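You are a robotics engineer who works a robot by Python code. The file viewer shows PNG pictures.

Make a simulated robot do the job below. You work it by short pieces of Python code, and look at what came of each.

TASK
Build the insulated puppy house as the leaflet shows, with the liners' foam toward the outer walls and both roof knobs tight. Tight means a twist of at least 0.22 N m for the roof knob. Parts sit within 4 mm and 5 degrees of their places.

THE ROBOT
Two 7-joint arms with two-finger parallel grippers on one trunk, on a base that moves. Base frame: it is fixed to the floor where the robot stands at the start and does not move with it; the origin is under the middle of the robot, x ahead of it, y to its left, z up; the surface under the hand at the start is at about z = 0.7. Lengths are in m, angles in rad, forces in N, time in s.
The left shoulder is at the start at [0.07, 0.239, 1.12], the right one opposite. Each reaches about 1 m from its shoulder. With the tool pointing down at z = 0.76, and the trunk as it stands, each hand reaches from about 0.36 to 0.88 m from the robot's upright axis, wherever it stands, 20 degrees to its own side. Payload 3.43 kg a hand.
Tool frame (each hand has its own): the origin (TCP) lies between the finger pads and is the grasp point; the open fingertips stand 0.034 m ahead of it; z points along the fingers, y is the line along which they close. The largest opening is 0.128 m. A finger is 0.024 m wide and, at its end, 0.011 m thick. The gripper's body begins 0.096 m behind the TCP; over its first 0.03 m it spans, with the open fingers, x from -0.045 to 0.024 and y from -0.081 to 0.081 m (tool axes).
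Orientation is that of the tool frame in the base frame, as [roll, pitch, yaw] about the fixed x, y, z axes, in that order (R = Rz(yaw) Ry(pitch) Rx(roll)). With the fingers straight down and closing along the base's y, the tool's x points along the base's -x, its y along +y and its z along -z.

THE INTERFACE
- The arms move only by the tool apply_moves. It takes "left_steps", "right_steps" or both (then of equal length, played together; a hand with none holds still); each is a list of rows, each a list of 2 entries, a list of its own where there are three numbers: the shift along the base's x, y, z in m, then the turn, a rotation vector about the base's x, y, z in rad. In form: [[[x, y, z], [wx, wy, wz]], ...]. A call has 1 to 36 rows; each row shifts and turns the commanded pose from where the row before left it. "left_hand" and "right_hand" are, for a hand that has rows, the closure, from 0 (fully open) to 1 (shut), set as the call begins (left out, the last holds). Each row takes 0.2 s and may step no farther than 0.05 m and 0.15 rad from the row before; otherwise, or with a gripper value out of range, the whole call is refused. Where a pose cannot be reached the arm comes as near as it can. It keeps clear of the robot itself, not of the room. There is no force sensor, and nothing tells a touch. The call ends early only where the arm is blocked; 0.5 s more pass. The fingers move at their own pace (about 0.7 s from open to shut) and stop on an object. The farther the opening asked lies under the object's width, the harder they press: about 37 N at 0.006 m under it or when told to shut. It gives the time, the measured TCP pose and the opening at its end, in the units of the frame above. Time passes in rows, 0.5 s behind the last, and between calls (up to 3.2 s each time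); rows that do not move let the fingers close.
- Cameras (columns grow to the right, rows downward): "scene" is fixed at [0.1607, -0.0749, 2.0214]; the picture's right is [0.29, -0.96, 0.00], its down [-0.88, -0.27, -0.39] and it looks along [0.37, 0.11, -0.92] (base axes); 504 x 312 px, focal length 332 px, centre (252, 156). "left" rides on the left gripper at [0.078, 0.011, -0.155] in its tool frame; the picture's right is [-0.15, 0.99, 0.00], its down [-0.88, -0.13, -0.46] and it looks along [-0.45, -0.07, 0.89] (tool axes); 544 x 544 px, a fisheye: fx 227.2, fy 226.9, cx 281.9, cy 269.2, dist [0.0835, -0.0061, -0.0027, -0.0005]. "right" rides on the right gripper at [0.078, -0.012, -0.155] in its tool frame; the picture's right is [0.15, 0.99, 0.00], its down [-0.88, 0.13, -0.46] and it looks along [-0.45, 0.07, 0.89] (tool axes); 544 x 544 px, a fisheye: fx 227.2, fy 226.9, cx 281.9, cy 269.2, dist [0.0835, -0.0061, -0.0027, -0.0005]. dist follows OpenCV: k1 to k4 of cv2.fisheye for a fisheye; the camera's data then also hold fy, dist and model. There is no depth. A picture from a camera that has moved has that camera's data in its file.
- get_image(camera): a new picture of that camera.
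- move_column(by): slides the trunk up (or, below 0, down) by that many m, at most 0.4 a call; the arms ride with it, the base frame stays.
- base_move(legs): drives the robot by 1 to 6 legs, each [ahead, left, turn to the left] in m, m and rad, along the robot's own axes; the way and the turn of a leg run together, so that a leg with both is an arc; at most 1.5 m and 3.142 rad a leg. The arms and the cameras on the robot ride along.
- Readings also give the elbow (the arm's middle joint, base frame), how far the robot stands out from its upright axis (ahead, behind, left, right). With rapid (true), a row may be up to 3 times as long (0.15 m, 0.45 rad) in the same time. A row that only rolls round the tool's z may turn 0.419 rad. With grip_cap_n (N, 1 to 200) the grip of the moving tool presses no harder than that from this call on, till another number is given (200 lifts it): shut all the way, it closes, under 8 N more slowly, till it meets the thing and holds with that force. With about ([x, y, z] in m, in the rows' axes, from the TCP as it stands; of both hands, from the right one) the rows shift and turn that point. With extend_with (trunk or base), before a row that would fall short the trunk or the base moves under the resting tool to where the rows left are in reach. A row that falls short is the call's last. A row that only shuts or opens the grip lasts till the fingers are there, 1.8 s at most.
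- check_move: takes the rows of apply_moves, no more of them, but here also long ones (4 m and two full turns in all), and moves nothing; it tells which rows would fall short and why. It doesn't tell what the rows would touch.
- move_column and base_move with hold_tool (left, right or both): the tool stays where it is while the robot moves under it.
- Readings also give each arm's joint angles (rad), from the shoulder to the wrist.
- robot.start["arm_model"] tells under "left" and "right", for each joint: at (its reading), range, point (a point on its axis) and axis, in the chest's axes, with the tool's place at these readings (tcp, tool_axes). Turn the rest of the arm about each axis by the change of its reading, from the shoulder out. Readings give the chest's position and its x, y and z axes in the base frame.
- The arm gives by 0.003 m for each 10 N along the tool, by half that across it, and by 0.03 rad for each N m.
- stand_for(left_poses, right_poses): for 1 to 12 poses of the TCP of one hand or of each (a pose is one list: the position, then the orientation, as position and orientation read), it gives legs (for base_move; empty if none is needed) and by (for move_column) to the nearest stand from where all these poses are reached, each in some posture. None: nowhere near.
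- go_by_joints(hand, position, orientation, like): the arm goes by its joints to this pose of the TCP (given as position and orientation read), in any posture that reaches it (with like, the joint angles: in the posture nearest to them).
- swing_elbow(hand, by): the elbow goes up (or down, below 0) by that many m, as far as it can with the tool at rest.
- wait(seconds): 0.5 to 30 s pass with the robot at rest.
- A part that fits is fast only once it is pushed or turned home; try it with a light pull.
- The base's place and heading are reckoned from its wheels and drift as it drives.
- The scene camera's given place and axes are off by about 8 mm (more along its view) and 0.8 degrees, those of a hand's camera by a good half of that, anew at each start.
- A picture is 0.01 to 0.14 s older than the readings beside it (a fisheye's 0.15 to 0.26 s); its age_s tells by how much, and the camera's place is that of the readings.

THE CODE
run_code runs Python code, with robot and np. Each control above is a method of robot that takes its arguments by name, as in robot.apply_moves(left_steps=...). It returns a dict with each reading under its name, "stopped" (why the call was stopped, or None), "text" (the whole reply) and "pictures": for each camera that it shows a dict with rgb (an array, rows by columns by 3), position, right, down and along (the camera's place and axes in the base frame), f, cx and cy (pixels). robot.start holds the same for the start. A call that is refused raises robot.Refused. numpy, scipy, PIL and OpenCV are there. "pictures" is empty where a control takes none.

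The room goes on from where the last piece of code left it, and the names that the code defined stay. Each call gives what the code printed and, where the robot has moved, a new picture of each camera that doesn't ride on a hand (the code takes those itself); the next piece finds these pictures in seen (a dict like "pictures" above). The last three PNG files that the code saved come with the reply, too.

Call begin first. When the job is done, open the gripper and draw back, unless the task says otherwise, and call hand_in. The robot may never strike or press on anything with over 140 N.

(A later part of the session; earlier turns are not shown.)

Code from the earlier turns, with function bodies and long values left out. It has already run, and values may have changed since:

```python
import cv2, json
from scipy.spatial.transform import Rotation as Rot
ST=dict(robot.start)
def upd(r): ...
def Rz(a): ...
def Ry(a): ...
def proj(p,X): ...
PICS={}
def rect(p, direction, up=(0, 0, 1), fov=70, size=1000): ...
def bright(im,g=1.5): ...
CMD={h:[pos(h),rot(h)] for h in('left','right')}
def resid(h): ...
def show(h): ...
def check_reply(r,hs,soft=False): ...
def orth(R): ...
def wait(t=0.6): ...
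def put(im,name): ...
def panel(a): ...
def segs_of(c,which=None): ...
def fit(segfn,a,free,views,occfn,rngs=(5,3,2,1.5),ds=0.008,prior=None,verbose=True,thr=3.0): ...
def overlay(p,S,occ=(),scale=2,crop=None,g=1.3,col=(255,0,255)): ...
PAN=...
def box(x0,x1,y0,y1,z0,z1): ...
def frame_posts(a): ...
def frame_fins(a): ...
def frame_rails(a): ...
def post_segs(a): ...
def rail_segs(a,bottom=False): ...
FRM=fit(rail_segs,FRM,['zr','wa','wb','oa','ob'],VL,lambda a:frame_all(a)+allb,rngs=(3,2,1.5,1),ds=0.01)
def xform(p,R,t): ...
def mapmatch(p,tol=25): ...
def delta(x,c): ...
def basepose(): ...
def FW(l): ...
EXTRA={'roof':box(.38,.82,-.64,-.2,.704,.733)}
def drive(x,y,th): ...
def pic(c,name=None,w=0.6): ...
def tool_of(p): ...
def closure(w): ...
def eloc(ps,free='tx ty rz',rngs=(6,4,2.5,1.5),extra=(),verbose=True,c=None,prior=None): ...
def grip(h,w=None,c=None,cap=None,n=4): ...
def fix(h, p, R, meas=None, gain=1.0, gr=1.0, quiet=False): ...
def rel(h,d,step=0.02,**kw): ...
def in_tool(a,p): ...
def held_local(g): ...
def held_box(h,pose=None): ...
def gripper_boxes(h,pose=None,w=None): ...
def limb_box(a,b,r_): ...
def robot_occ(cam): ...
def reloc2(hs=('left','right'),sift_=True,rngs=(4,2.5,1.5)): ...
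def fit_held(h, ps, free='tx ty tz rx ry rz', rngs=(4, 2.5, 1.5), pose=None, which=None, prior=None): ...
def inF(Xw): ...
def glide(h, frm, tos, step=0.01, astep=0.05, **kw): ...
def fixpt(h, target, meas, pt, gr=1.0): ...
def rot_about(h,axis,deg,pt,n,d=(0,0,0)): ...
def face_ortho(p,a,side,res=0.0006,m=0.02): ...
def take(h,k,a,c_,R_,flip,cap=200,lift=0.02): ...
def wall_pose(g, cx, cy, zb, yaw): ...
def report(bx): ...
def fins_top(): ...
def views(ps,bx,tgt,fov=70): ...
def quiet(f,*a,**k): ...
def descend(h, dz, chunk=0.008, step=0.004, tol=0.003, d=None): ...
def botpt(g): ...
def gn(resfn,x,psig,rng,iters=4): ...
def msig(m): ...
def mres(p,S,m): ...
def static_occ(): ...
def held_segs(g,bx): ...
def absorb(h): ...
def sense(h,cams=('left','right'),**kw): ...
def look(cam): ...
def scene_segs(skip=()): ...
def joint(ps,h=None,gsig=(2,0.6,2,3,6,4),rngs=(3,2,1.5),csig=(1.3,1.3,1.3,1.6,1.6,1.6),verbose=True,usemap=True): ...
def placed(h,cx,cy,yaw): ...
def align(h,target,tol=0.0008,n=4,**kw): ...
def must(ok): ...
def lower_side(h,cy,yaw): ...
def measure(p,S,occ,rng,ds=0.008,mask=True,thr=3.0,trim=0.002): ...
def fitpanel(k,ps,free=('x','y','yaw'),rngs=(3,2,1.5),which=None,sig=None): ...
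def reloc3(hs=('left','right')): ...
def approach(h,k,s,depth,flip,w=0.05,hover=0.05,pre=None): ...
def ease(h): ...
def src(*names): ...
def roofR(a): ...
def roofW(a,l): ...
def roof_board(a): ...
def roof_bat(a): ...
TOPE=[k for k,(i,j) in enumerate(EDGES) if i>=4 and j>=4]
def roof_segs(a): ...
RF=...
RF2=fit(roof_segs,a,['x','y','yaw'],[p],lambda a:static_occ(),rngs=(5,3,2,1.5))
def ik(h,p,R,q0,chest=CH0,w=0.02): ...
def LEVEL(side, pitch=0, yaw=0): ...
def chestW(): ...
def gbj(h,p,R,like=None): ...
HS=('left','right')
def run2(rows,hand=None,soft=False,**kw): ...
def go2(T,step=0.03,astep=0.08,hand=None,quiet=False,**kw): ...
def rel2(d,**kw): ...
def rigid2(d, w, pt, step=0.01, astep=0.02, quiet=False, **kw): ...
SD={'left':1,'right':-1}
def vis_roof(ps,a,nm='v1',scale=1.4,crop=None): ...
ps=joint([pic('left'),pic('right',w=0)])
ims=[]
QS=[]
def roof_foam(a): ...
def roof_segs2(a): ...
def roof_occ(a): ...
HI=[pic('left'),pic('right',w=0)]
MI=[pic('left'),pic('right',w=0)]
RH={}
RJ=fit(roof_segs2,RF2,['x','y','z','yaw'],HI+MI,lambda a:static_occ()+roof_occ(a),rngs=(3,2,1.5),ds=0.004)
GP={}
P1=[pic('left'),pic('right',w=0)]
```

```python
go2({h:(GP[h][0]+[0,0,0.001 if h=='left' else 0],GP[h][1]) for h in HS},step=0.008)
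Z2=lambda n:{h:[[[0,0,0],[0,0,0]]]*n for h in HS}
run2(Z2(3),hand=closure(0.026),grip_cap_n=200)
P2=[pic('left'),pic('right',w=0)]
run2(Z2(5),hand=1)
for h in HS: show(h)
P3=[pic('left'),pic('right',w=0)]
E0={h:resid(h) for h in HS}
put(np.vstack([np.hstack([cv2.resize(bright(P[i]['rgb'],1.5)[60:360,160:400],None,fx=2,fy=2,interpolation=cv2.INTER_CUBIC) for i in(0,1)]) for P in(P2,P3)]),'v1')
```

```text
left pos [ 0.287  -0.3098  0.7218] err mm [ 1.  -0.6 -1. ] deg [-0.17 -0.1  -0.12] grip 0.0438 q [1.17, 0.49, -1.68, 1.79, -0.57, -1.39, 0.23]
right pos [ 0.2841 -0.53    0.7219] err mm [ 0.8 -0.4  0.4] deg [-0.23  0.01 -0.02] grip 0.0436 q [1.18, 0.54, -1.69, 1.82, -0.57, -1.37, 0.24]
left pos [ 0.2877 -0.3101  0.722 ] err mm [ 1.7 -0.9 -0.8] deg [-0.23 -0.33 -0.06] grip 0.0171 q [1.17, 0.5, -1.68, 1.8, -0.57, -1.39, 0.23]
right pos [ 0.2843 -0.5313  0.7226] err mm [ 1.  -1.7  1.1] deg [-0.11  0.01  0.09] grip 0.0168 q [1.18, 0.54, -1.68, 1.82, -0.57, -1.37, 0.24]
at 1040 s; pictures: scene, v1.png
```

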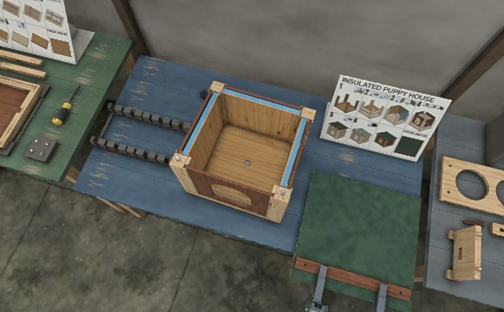

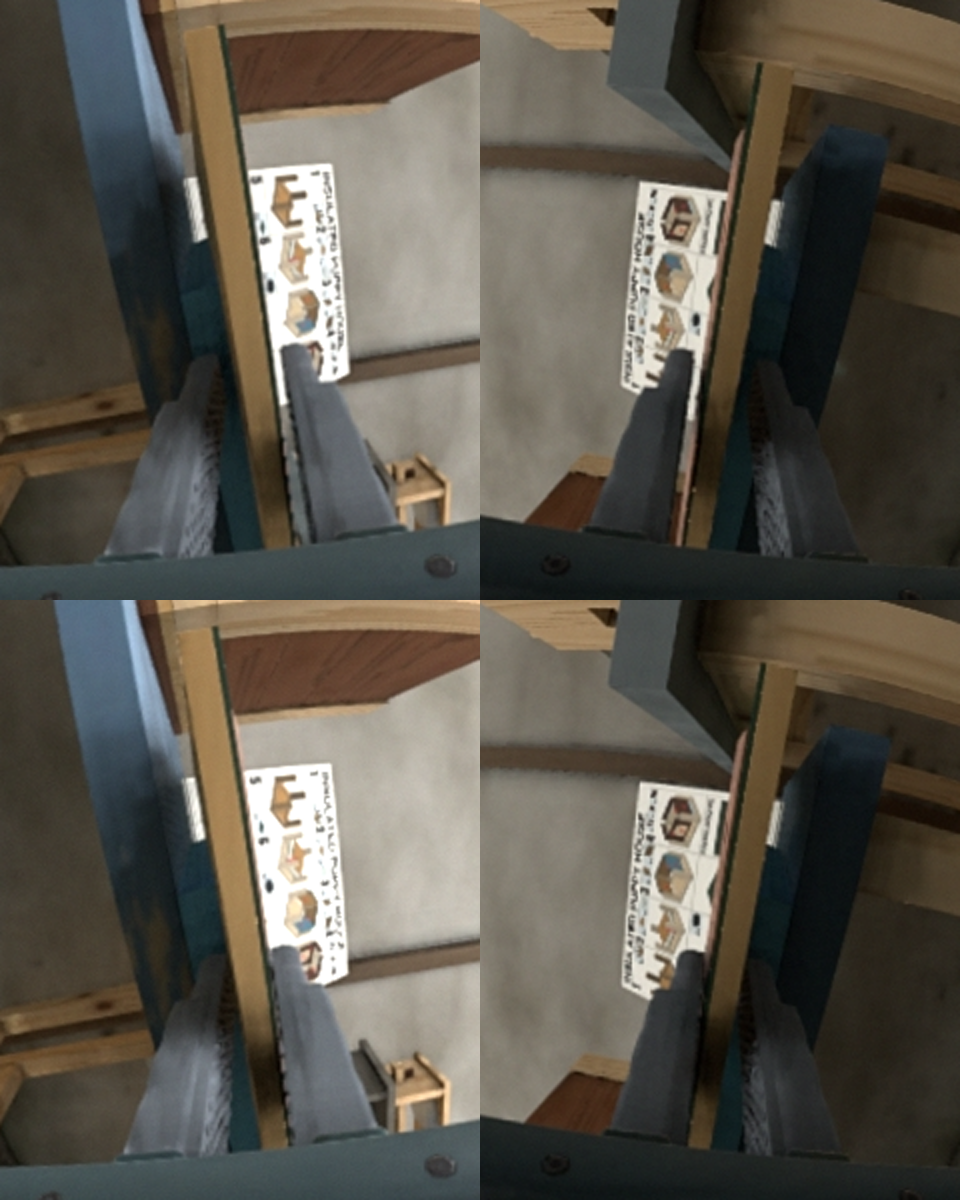

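```python
T0={h:tool_of(P3[i]) for i,h in enumerate(HS)}
rel2([0,0,0.01],step=0.003)
P4=[pic('left'),pic('right',w=0)]
rel2([0,0,0.015],step=0.003)
P5=[pic('left'),pic('right',w=0)]
put(np.vstack([np.hstack([cv2.resize(bright(P[i]['rgb'],1.5)[60:360,160:400],None,fx=2,fy=2,interpolation=cv2.INTER_CUBIC) for i in(0,1)]) for P in(P4,P5)]),'v1')
```

```text
left pos [ 0.287  -0.3086  0.7304] err mm [ 1.   0.6 -2.4] deg [-0.23  0.76 -0.17] grip 0.0171 q [1.19, 0.5, -1.67, 1.82, -0.53, -1.39, 0.2]
right pos [ 0.2847 -0.5298  0.731 ] err mm [ 1.4 -0.2 -0.5] deg [-0.11  0.81 -0.03] grip 0.0168 q [1.19, 0.55, -1.67, 1.84, -0.54, -1.38, 0.21]
left pos [ 0.2885 -0.3095  0.744 ] err mm [ 2.5 -0.3 -3.8] deg [-0.05  1.79 -0.17] grip 0.0171 q [1.22, 0.51, -1.66, 1.85, -0.48, -1.4, 0.18]
right pos [ 0.2845 -0.5303  0.7446] err mm [ 1.2 -0.7 -1.9] deg [-0.06  1.79  0.03] grip 0.0167 q [1.21, 0.55, -1.66, 1.87, -0.49, -1.38, 0.18]
at 1044 s; pictures: scene, v1.png
```

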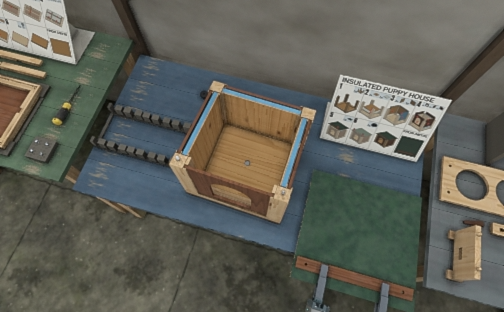

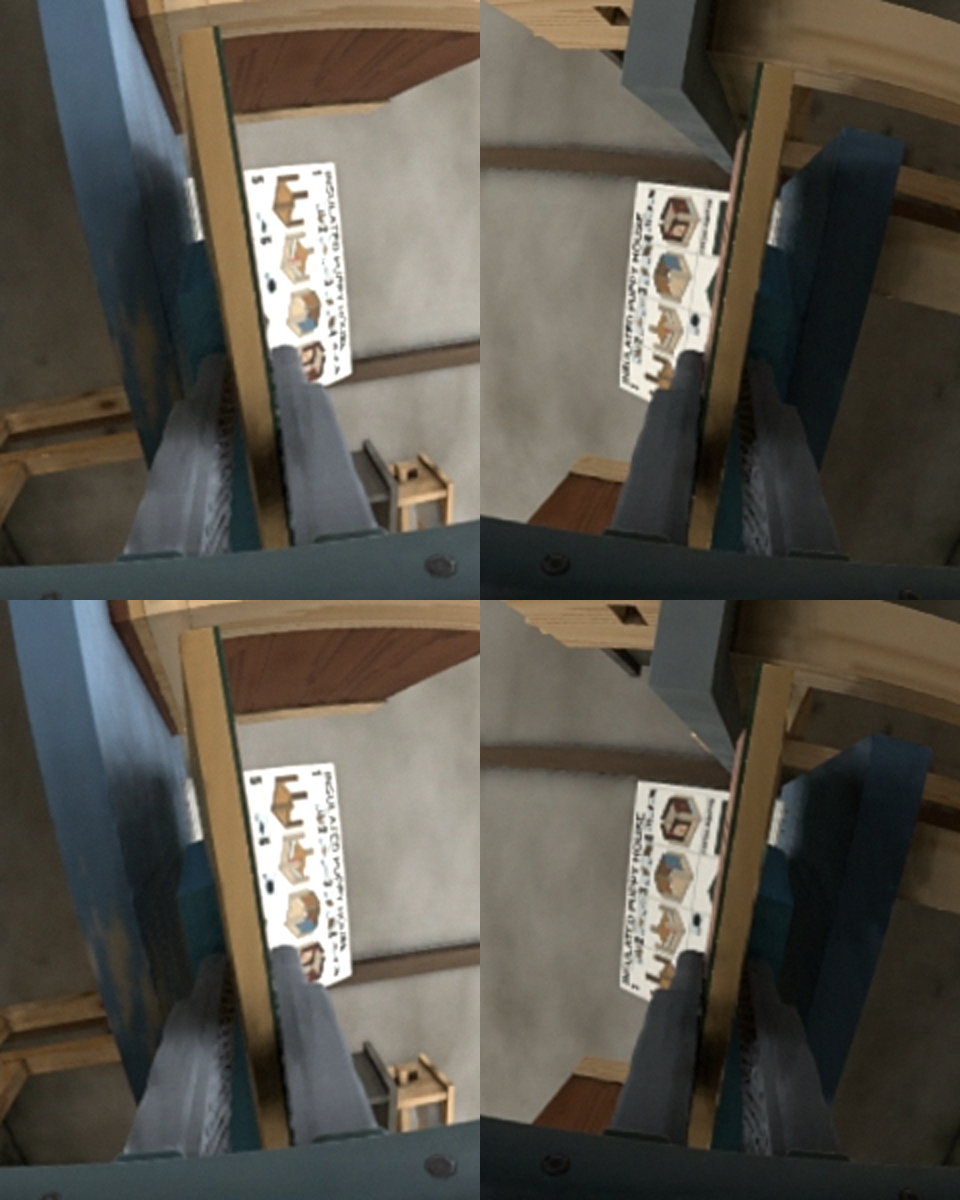

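```python
rel2([0,0,0.03],step=0.004)
P6=[pic('left'),pic('right',w=0)]
wait(2)
for h in HS: show(h)
P7=[pic('left'),pic('right',w=0)]
put(np.vstack([np.hstack([cv2.resize(bright(P[i]['rgb'],1.5)[60:360,160:400],None,fx=2,fy=2,interpolation=cv2.INTER_CUBIC) for i in(0,1)]) for P in(P6,P7)]),'v1')
```

```text
left pos [ 0.2873 -0.3091  0.7749] err mm [ 1.3  0.1 -2.9] deg [ 0.    1.67 -0.06] grip 0.0171 q [1.25, 0.52, -1.63, 1.89, -0.44, -1.41, 0.13]
right pos [ 0.2854 -0.5303  0.7755] err mm [ 2.1 -0.7 -1. ] deg [-0.    1.79  0.03] grip 0.0167 q [1.25, 0.56, -1.64, 1.92, -0.44, -1.39, 0.14]
left pos [ 0.2874 -0.3088  0.7748] err mm [ 1.4  0.4 -3. ] deg [ 0.    1.84 -0.06] grip 0.0171 q [1.25, 0.52, -1.63, 1.89, -0.44, -1.41, 0.13]
right pos [ 0.2856 -0.5299  0.7754] err mm [ 2.3 -0.3 -1.1] deg [-0.06  1.79  0.03] grip 0.0167 q [1.25, 0.56, -1.64, 1.92, -0.44, -1.39, 0.14]
at 1049 s; pictures: scene, v1.png
```

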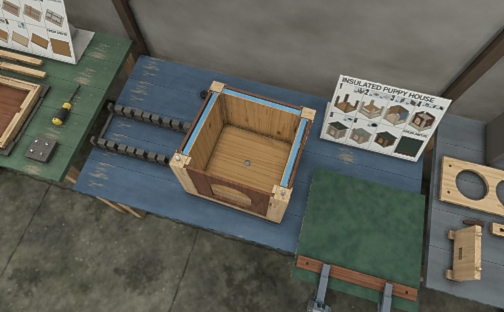

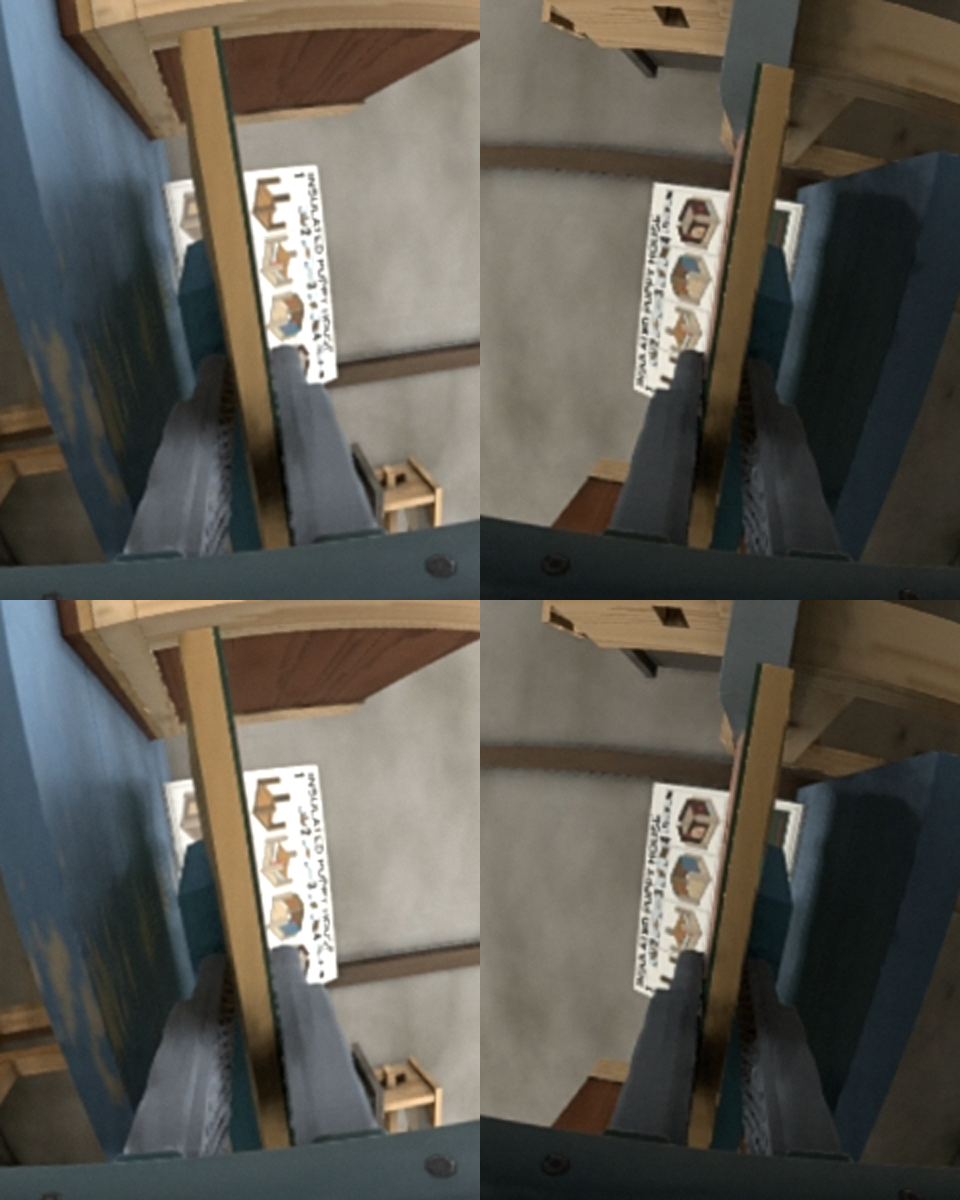

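```python
EXTRA.pop('roof')
C0={h:[CMD[h][0].copy(),CMD[h][1].copy()] for h in HS}
r=upd(robot.move_column(by=0.37)); check_reply(r,[],True); print(ST['chest position'],ST['trunk travel left (down, up)'])
for h in HS: CMD[h][0]=CMD[h][0]+[0,0,0.37]; show(h)
P8=[pic('left'),pic('right',w=0)]
put(np.hstack([bright(p['rgb'],1.3) for p in P8]),'v1')
```

```text
[-0.479, -0.4158, 1.3052] [-0.785, 0.155]
left pos [ 0.2873 -0.3099  1.1453] err mm [ 1.3 -0.7 -2.5] deg [ 0.06  0.07 -0.17] grip 0.0171 q [1.26, 0.52, -1.66, 1.88, -0.47, -1.42, 0.17]
right pos [ 0.286  -0.5314  1.1445] err mm [ 2.7 -1.7 -2. ] deg [-0.11  0.01  0.15] grip 0.0167 q [1.26, 0.56, -1.66, 1.91, -0.48, -1.4, 0.18]
at 1055 s; pictures: scene, v1.png
```

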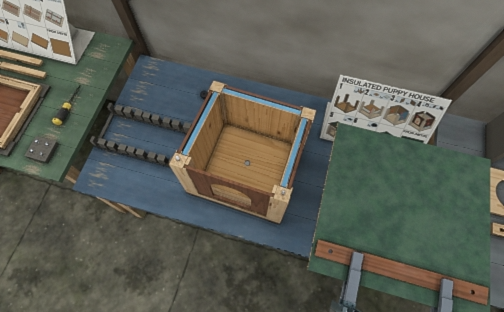

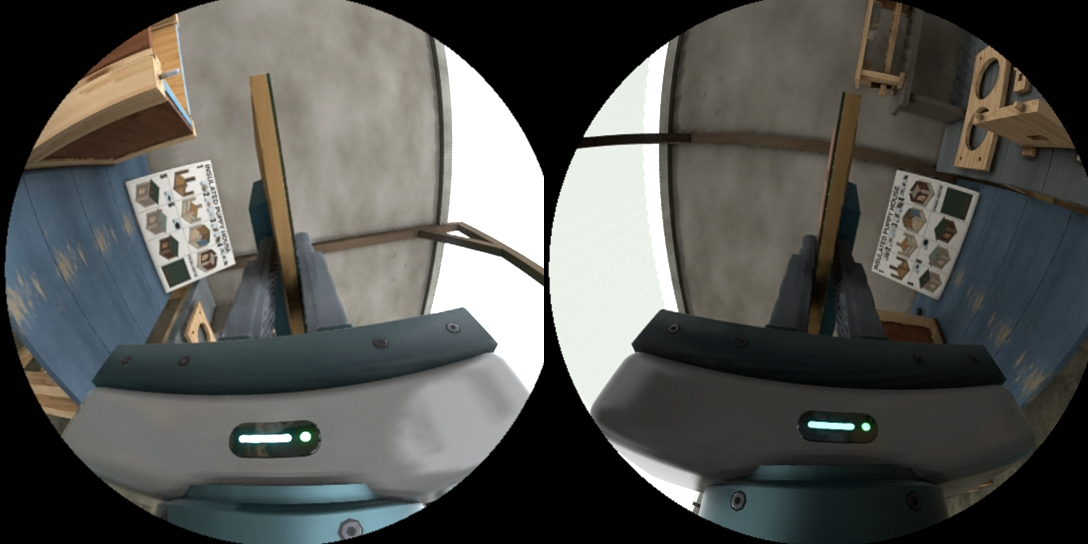

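```python
print(basepose())
drive(-0.33,0.115,-2.58)
ps=reloc3()
for h in HS: show(h)
put(np.hstack([overlay(p,scene_segs(),static_occ(),scale=1.4) for p in ps]),'v1')
```

```text
[-0.4772 -0.4072 -0.0054]
base [-0.333   0.118  -0.0414] stands out [0.802, 0.299, 0.492, 0.511]
locate: n 144 inl 123 med 0.29 delta mm/mrad [-0.9 -8.6  0.   0.   0.   6.7]
joint n 507 [0, 135] med 0.19 [-3.5  2.5  1.3  0.9  0.7 -1.1] | [-0.2  1.5  0.2  0.2 -0.1 -2.3]
left pos [0.4313 0.1786 1.1419] err mm [-1.6 -0.6 -2.8] deg [-0.11  0.   -0.  ] grip 0.0171 q [1.26, 0.52, -1.66, 1.89, -0.48, -1.43, 0.17]
right pos [ 0.4227 -0.0421  1.1422] err mm [ 0.  -1.  -2.8] deg [-0.11  0.   -0.  ] grip 0.0167 q [1.26, 0.56, -1.67, 1.92, -0.48, -1.4, 0.17]
at 1059 s; pictures: scene, v1.png
```

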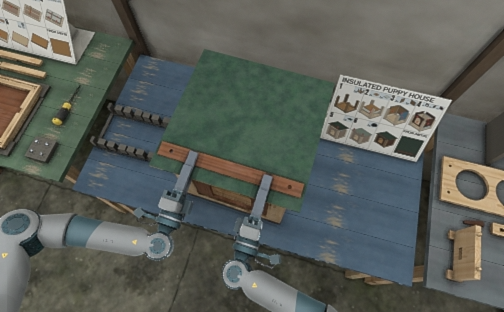

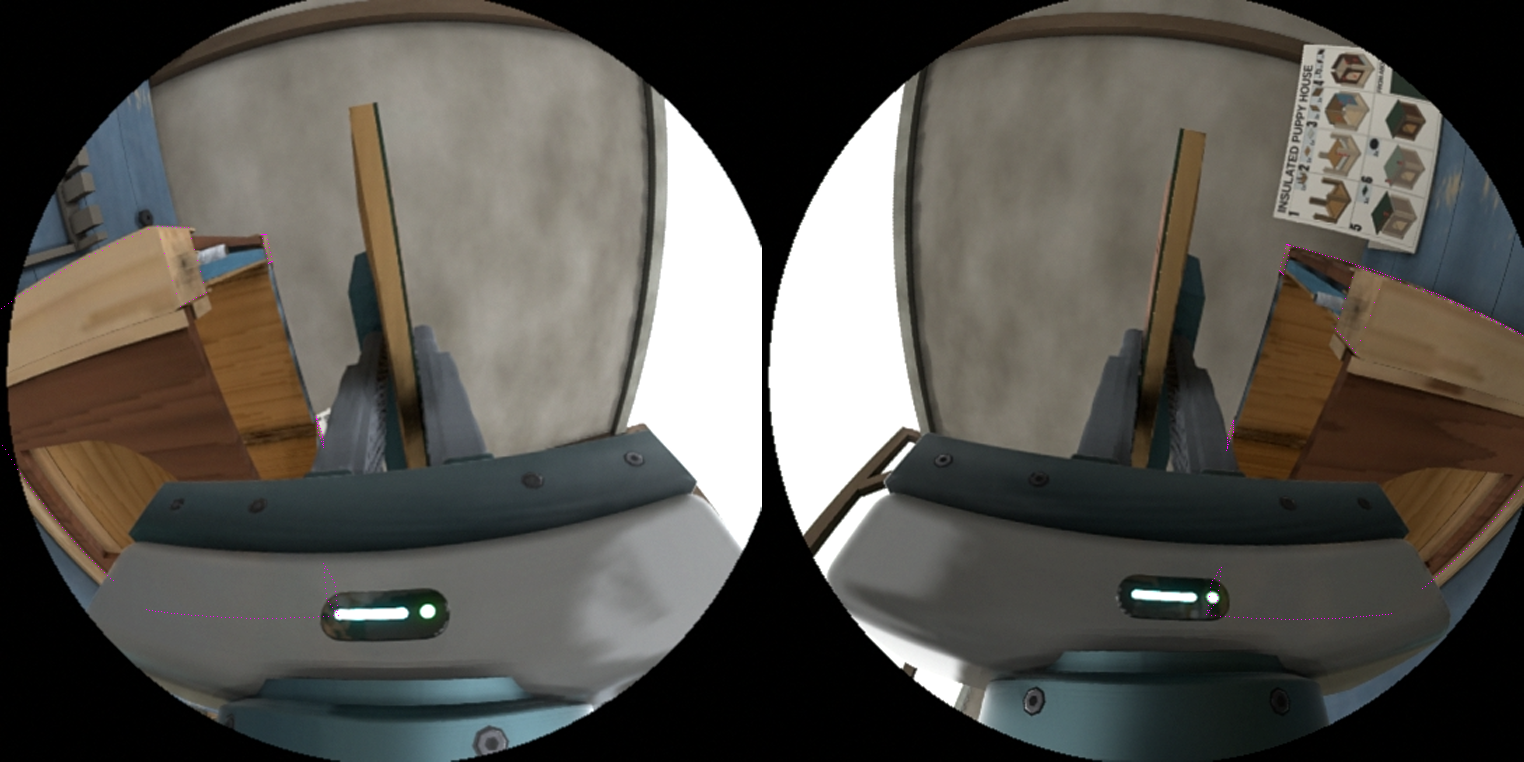

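```python
s0=dict(PICS['scene0']); print({k:v for k,v in s0.items() if k!='rgb'})
Ssc=np.concatenate([post_segs(FRM),rail_segs(FRM),roof_segs(RF)])
occ0=frame_posts(FRM)+frame_rails(FRM)+frame_fins(FRM)+roof_occ(RF)
def camfit(p,S,occ,psig,rngs,ds=0.006,c=None):
    c=p['position'] if c is None else c; x=np.zeros(6)
    for rng in rngs:
        q=xform(p,*delta(x/1000,c)); m=measure(q,S,occ,rng,ds)
        x,Cv,r=gn(lambda x:(mres(xform(p,*delta(x/1000,c)),S,m),msig(m)),x,np.array(psig,float),rng)
    print(len(r),np.median(np.abs(r)).round(2),x.round(1)); return xform(p,*delta(x/1000,c))
SC=camfit(s0,Ssc,occ0,(10,10,15,15,15,15),(6,5,4,3,2,1.5,1.2))
put(overlay(SC,Ssc,occ0,scale=4,crop=(140,50,450,300)),'v1')
```

```text
{'position': array([ 0.1607, -0.0749,  2.0214]), 'right': array([ 0.2878, -0.9577,  0.    ]), 'down': array([-0.8818, -0.265 , -0.3901]), 'along': array([ 0.3736,  0.1123, -0.9208]), 'f': 331.9, 'cx': 252.0, 'cy': 156.0, 'age_s': 0.025}
807 0.18 [-10.2  -3.8   0.6  -7.9   5.5 -10.2]
at 1059 s; pictures: v1.png
```

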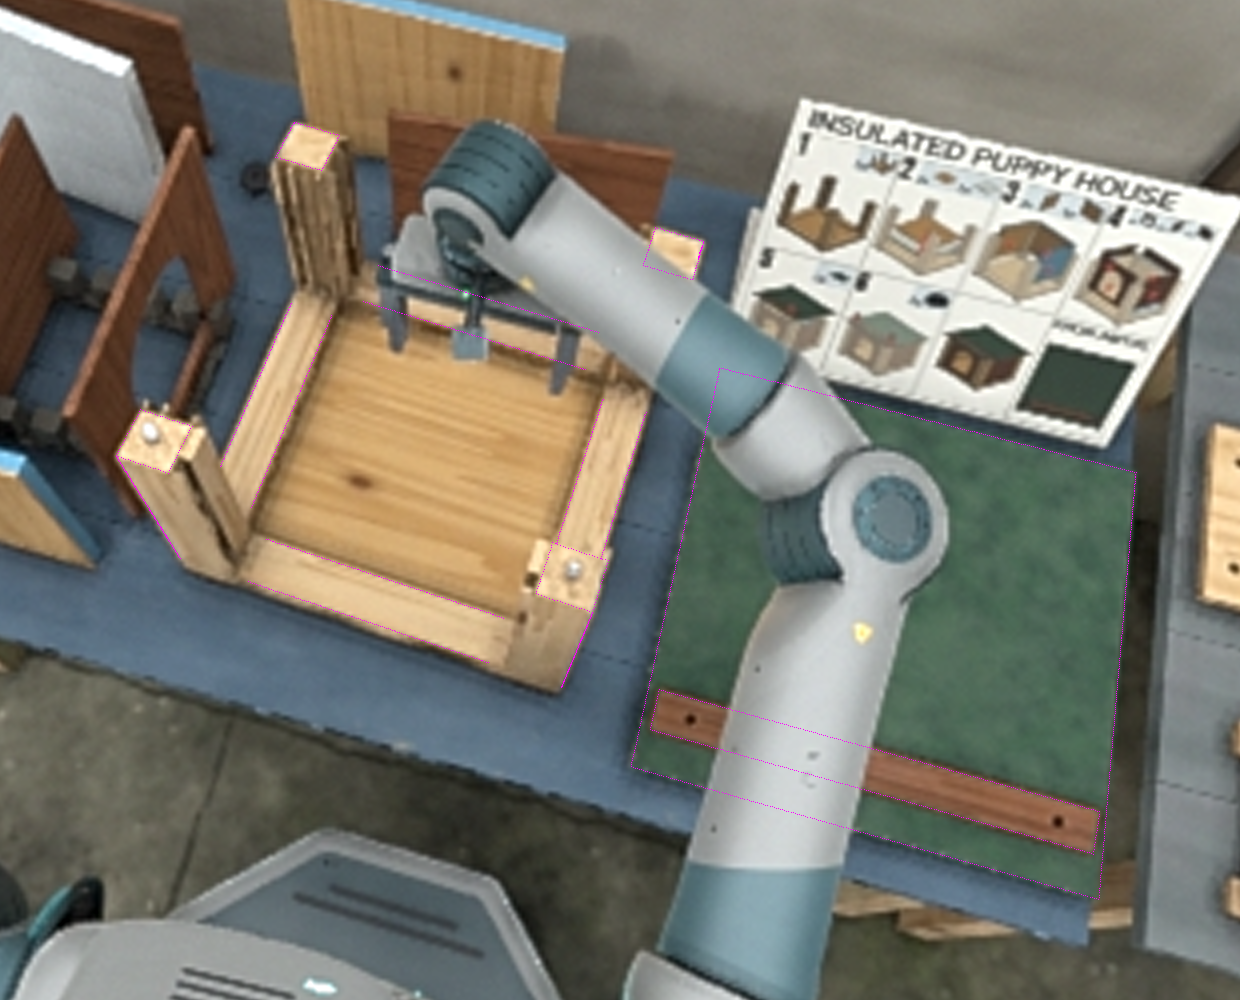

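```python
STUD={'left':np.array([-0.1658,0.1756]),'right':np.array([-0.1658,-0.1756])}; ZS=1.057
def scene_pic():
    p=dict(SC); p['rgb']=np.mean([robot.get_image(camera='scene')['pictures']['scene']['rgb'].astype(float) for i in range(2)],0).round().astype(np.uint8); return {k:v for k,v in p.items() if not k.startswith('sm') and not k.startswith('_')}
print([k for k in SC.keys()]); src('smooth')
def stud_segs(cam):
    S=[]
    for h in HS:
        c=FW([*STUD[h],0]); v=c-cam; v[2]=0; v/=np.linalg.norm(v); n=np.array([-v[1],v[0],0])*0.004
        for s_ in(-1,1): S.append([c+s_*n+[0,0,1.040],c+s_*n+[0,0,1.055]])
    return np.array(S)
def house_segs(cam):
    S=[]
    for i,c in enumerate(frame_posts(FRM)):
        S.append(segs_of(c,[4,5,6,7]))
        k=np.argmax(np.linalg.norm(c[:4,:2]-[FRM['x'],FRM['y']],axis=1)); S.append(segs_of(c,[8+k]))
    S+=[rail_segs(FRM)[1::2],stud_segs(cam),segs_of(panel(PAN['door']),[4,6])]
    return np.concatenate(S)
ims=[]
for p,h in zip(ps,HS):
    q=rect(p,FW([*STUD[h],1.07])-p['position'],fov=60,size=380)
    ims.append(overlay(q,house_segs(p['position']),static_occ(),scale=2))
put(np.hstack(ims),'v1')
```

```text
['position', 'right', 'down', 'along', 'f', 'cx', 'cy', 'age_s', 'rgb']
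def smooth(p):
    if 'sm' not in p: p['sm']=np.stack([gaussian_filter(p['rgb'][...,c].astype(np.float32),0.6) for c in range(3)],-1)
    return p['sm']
at 1059 s; pictures: v1.png
```

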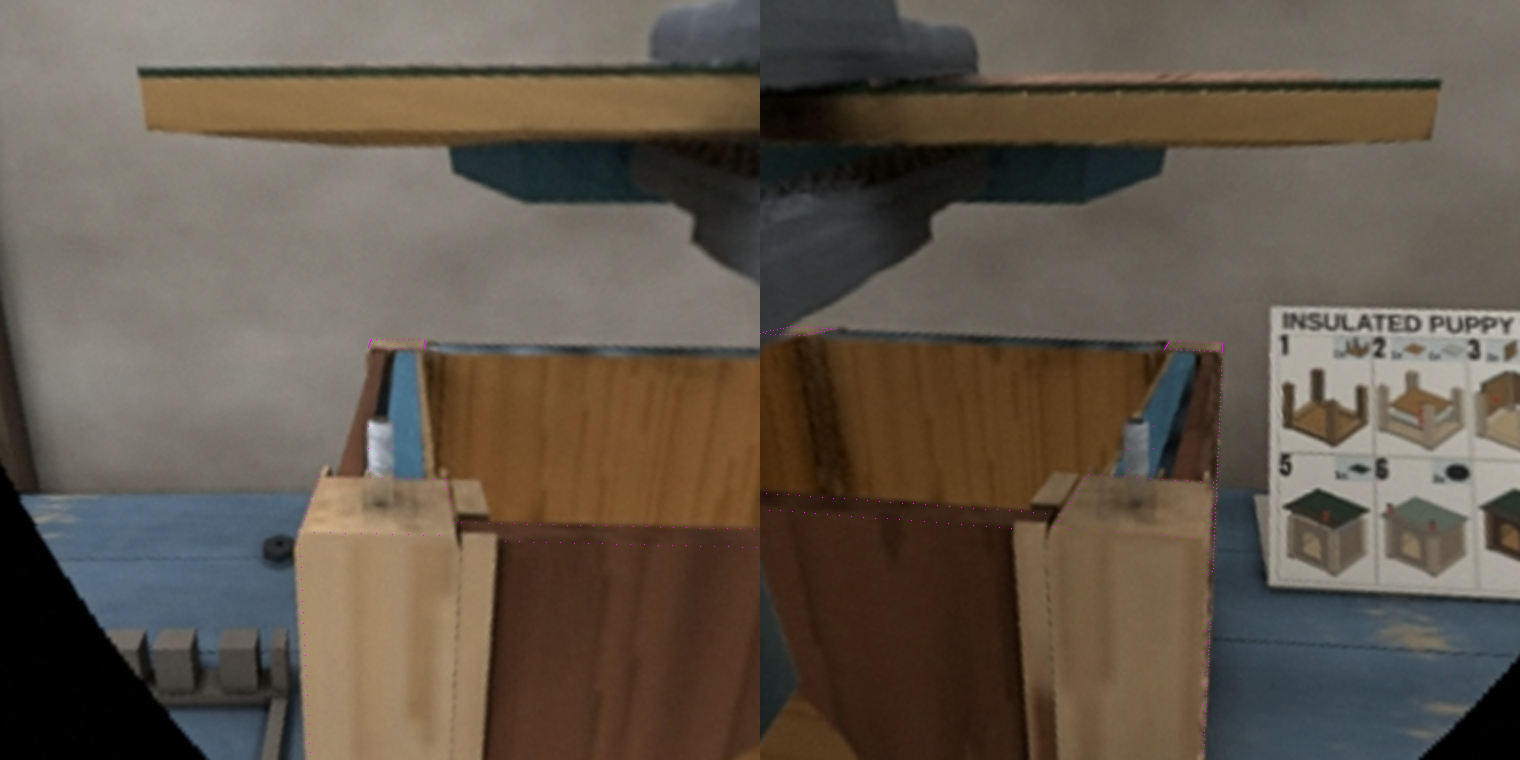

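```python
def roof_from(p,R,a0):
    a=dict(a0); y_,p_,r_=Rot.from_matrix(R).as_euler('ZYX',degrees=True); a.update(x=p[0],y=p[1],z=p[2],yaw=y_,pitch=p_,roll=r_); return a
def roof_pose(a): return np.array([a['x'],a['y'],a['z']]),roofR(a)
RIT={}
for h in HS:
    a=dict(RH[h]); a['x']=(RH[h]['x']+RJ['x'])/2; a['yaw']=RJ['yaw']; p_,R_=roof_pose(a); RIT[h]=(T0[h][1].T@(p_-T0[h][0]),T0[h][1].T@R_); print(h,RIT[h][0])
GEO=dict(RF2)
def roof_guess(qs):
    P_=[];R_=[]
    for q in qs:
        tp_,tR_=tool_of(q); P_.append(tp_+tR_@RIT[q['hand']][0]); R_.append(tR_@RIT[q['hand']][1])
    return roof_from(np.mean(P_,0),orth(np.mean(R_,0)),GEO)
def rsegs_hand(a): return np.concatenate([segs_of(roof_board(a),[3,8,11,0,2]),segs_of(roof_foam(a),[0,2,3,9,10])])
def rsegs_top(a): return np.concatenate([segs_of(roof_board(a),[4,5,6]),segs_of(roof_bat(a),TOPE)])
def rocc(a): return [roof_board(a),roof_bat(a),roof_foam(a)]
RK=['x','y','z','yaw','pitch','roll']; RS=np.array([.001,.001,.001,.0573,.0573,.0573])
def rsense(ps=None,sc=None,extra=(),rngs=(4,3,2,1.5),a0=None,verbose=True):
    if ps is None: ps=[pic('left'),pic('right',w=0)]
    if sc is None: sc=scene_pic()
    a0=a0 or roof_guess(ps); ne=len(extra)
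    def cams(x):
        c=np.mean([p['tcp'] for p in ps],0); G=delta(x[12:18]/1000,c)
        return [xform(xform(p,*delta(x[6*i:6*i+6]/1000,p['tcp'])),*G) for i,p in enumerate(ps)]
    def rf(x):
        a=dict(a0)
        for k,v in zip(RK,x[18:24]*RS): a[k]=a0[k]+v
        for k,v in zip(extra,x[24:]): a[k]=a0[k]+v/1000
        return a
    x=np.zeros(24+ne); psig=np.array([1.5]*3+[2.5]*3+[1.5]*3+[2.5]*3+[3,3,2,2,2,3]+[6,6,6,20,30,20]+[8]*ne,float)
    mm=[mapmatch(p,5) for p in ps]
    for rng in rngs:
        qs=cams(x); a=rf(x); occ=static_occ()+rocc(a); ms=[]
        for q in qs:
            ro=robot_occ(q['hand']); Sh=house_segs(q['position'])
            ms.append((Sh,measure(q,Sh,occ+ro,rng,0.004),measure(q,rsegs_hand(a),occ+ro,rng,0.004,trim=0.001)))
        m3=measure(sc,rsegs_top(a),occ+gripper_boxes('left')+gripper_boxes('right'),min(rng,2.5),0.005)
        def resfn(x):
            qs=cams(x); a=rf(x); r=[];sg=[]; Sr=rsegs_hand(a)
            for q,(Sh,m1,m2),(uv,X_) in zip(qs,ms,mm):
                if m1 and len(m1['idx']): r.append(mres(q,Sh,m1)); sg.append(msig(m1))
                if m2 and len(m2['idx']): r.append(mres(q,Sr,m2)); sg.append(msig(m2))
                if len(uv): r.append((proj(q,X_)-uv).ravel()); sg.append(np.full(2*len(uv),0.8))
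            r.append(mres(sc,rsegs_top(a),m3)); sg.append(msig(m3))
            return np.concatenate(r),np.concatenate(sg)
        x,Cv,r=gn(resfn,x,psig,rng)
    qs=cams(x); a=rf(x)
    if verbose: print('n',len(r),'med',np.median(np.abs(r)).round(2),x.round(1).tolist())
    return a,qs,sc
HOLE=np.array([[0.0577,0.1753,0.0057],[0.0577,-0.1753,0.0057]])
def holes(a,bottom=True):
    l=HOLE.copy()
    if bottom: l[:,2]=-a['t']; l[:,0]+=0.14*(0.0057+a['t'])
    return inF(roofW(a,l))
def rrep(a):
    print('holes(under)',(holes(a)*1000).round(1).tolist(),'yaw %.2f pitch %.2f roll %.2f'%(a['yaw']-FRM['yaw'],a['pitch'],a['roll']))
def rview(a,qs,sc):
    ims=[]
    for p,h in zip(qs,HS):
        q=rect(p,FW([*STUD[h],1.06])-p['position'],fov=60,size=330)
        ims.append(overlay(q,np.concatenate([house_segs(p['position']),rsegs_hand(a)]),static_occ()+rocc(a),scale=2))
    put(np.hstack(ims),'v1'); put(overlay(sc,rsegs_top(a),rocc(a),scale=5,crop=(135,40,335,230)),'v2')
a,qs,sc=rsense(extra=('f0','f1','fw','fh'),rngs=(6,4,3,2,1.5)); rrep(a); print(a); rview(a,qs,sc)
for q in qs:
    tp_,tR_=tool_of(q); print(q['hand'],tR_.T@(roof_pose(a)[0]-tp_),RIT[q['hand']][0])
```

```text
left [-0.1092  0.0089 -0.0379]
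right [-0.11   -0.0077 -0.0375]
n 1467 med 0.2 [-1.8, 0.3, 0.5, 2.2, 0.6, -2.1, 1.3, -0.2, -0.2, -0.9, 0.1, 1.0, -2.2, 0.1, 0.4, 1.0, 0.4, -0.2, -2.1, 0.9, 0.8, 0.6, 10.2, 0.7, -1.7, 2.2, 1.6, 1.8]
holes(under) [[-183.0, 164.2, 1138.9], [-177.3, -186.3, 1138.1]] yaw 0.93 pitch 0.65 roll 0.13
{'x': np.float64(0.38664299445178396), 'y': np.float64(0.070903236723373), 'z': np.float64(1.1481727751586455), 'yaw': np.float64(-1.646952656789519), 'pitch': np.float64(0.6500969865182071), 'roll': np.float64(0.1317315434926803), 'L': 0.4365770875970549, 'W': 0.44201237206195004, 't': 0.009, 'b0': 0.03861921784528511, 'b1': 0.07764163383684046, 'h0': 0.0033414120039519384, 'h1': 0.008148645388392443, 'bw': 0.21125302846687538, 'f0': np.float64(0.08031442759291345), 'f1': np.float64(0.36217094026876745), 'fw': np.float64(0.14660241431102045), 'fh': np.float64(0.016786864923544358)}
left [-0.1092  0.0086 -0.0375] [-0.1092  0.0089 -0.0379]
right [-0.1114 -0.0086 -0.0368] [-0.11   -0.0077 -0.0375]
at 1060 s; pictures: scene, v1.png, v2.png
```

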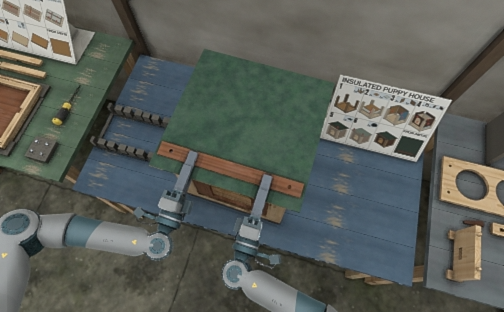

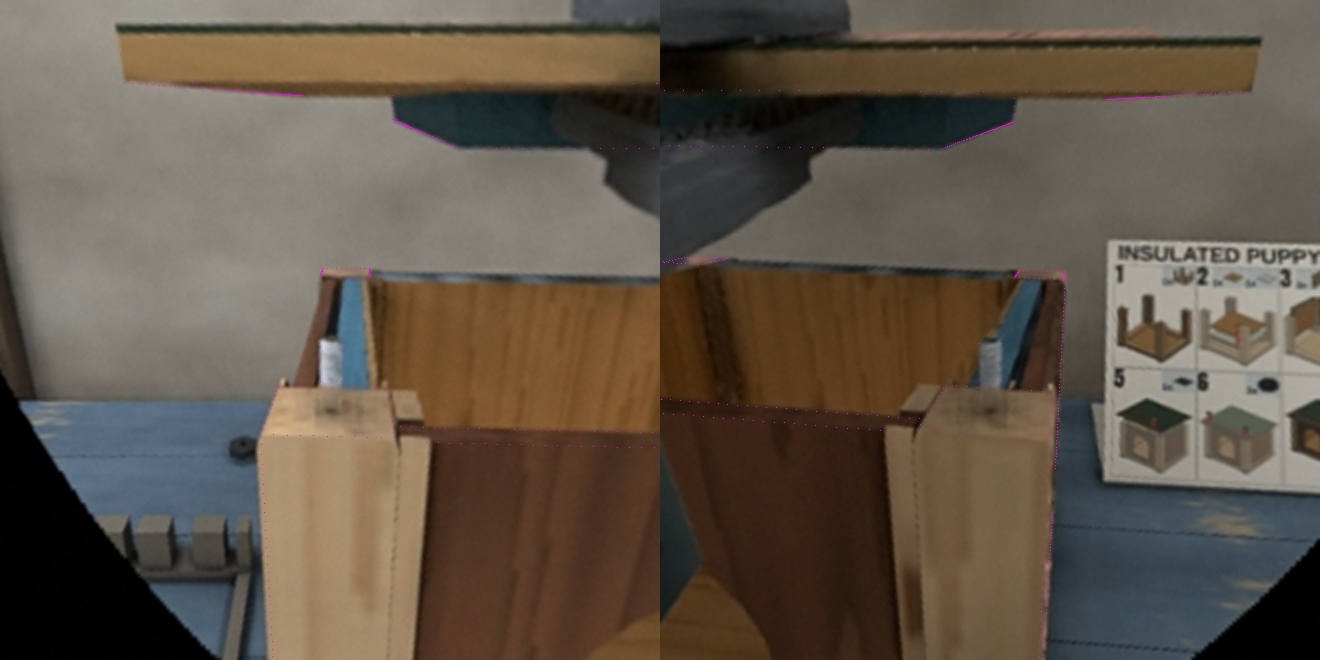

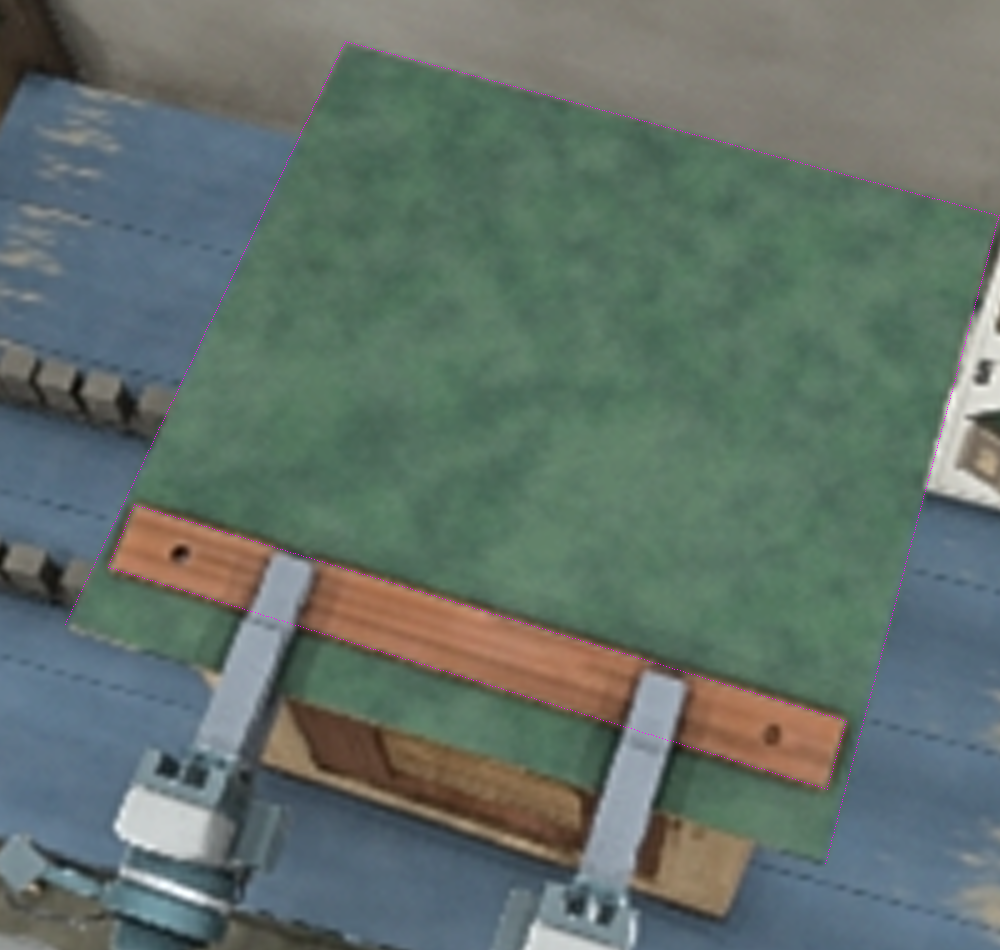

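```python
GEO=dict(a)
def rabsorb(a,qs):
    for q in qs:
        tp_,tR_=tool_of(q); p_,R_=roof_pose(a); RIT[q['hand']]=(tR_.T@(p_-tp_),tR_.T@R_)
rabsorb(a,qs)
SL=np.degrees(np.arctan(FRM['sl'])); HB=np.array([0.0577+0.14*0.0147,0,-0.009])
def rtarget(zu,pitch=None,dx=0,dy=0):
    R_=Rz(FRM['yaw'])@Ry(SL if pitch is None else pitch); return FW([-0.1658+dx,dy,zu]),R_
def rmove(a,tg,gr=1.0,**kw):
    pt=roofW(a,HB); w=Rot.from_matrix(tg[1]@roofR(a).T).as_rotvec()*gr; d=tg[0]-pt
    print('rmove',(d*1000).round(1),np.degrees(w).round(2)); return rigid2(d,w,pt,**kw)
rmove(a,rtarget(ZS+0.05),step=0.006,astep=0.012)
a,qs,sc=rsense(); rrep(a)
rmove(a,rtarget(ZS+0.015),step=0.005,astep=0.01)
a,qs,sc=rsense(); rrep(a); rview(a,qs,sc)
```

```text
rmove [ 14.8  10.4 -31.5] [ 0.14  7.33 -0.92]
left pos [0.449  0.1886 1.1138] err mm [-1.4 -1.1 -1.2] deg [ 0.15 -0.23  0.1 ] grip 0.0171 q [1.26, 0.54, -1.65, 1.85, -0.35, -1.33, 0.15]
right pos [ 0.4364 -0.0316  1.1151] err mm [-0.3 -1.2 -1.2] deg [ 0.01 -0.05  0.16] grip 0.0167 q [1.25, 0.53, -1.64, 1.87, -0.35, -1.38, 0.13]
n 1500 med 0.18 [-1.5, 0.7, -0.9, 1.9, -0.1, 0.1, 1.2, -0.5, 0.6, -2.0, -0.5, -1.1, -1.2, 0.9, -0.5, -0.3, -0.4, -0.2, -1.8, 1.0, -1.0, -2.0, -0.8, -0.9]
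holes(under) [[-165.3, 175.4, 1105.7], [-164.9, -175.2, 1105.7]] yaw 0.07 pitch 7.81 roll 0.00
rmove [ -0.7  -0.1 -33.7] [ 0.    0.17 -0.07]
left pos [0.45   0.1889 1.0802] err mm [ 0.2 -0.7 -1.2] deg [-0.   -0.05  0.23] grip 0.0171 q [1.23, 0.53, -1.69, 1.81, -0.39, -1.33, 0.21]
right pos [ 0.4369 -0.0299  1.0817] err mm [ 1.1  0.5 -1. ] deg [-0.1  -0.05  0.29] grip 0.0167 q [1.22, 0.51, -1.68, 1.82, -0.39, -1.37, 0.18]
n 1449 med 0.19 [-1.2, 0.0, -1.1, -1.3, -0.2, -1.5, 1.0, 0.1, 1.3, 1.7, -0.2, -0.2, -0.9, 0.5, 0.4, -0.2, -0.3, -1.5, -2.0, 0.6, 0.0, -4.0, -1.0, -1.1]
holes(under) [[-165.5, 175.8, 1071.5], [-165.4, -174.8, 1072.6]] yaw -0.02 pitch 8.10 roll -0.18
at 1066 s; pictures: scene, v1.png, v2.png
```

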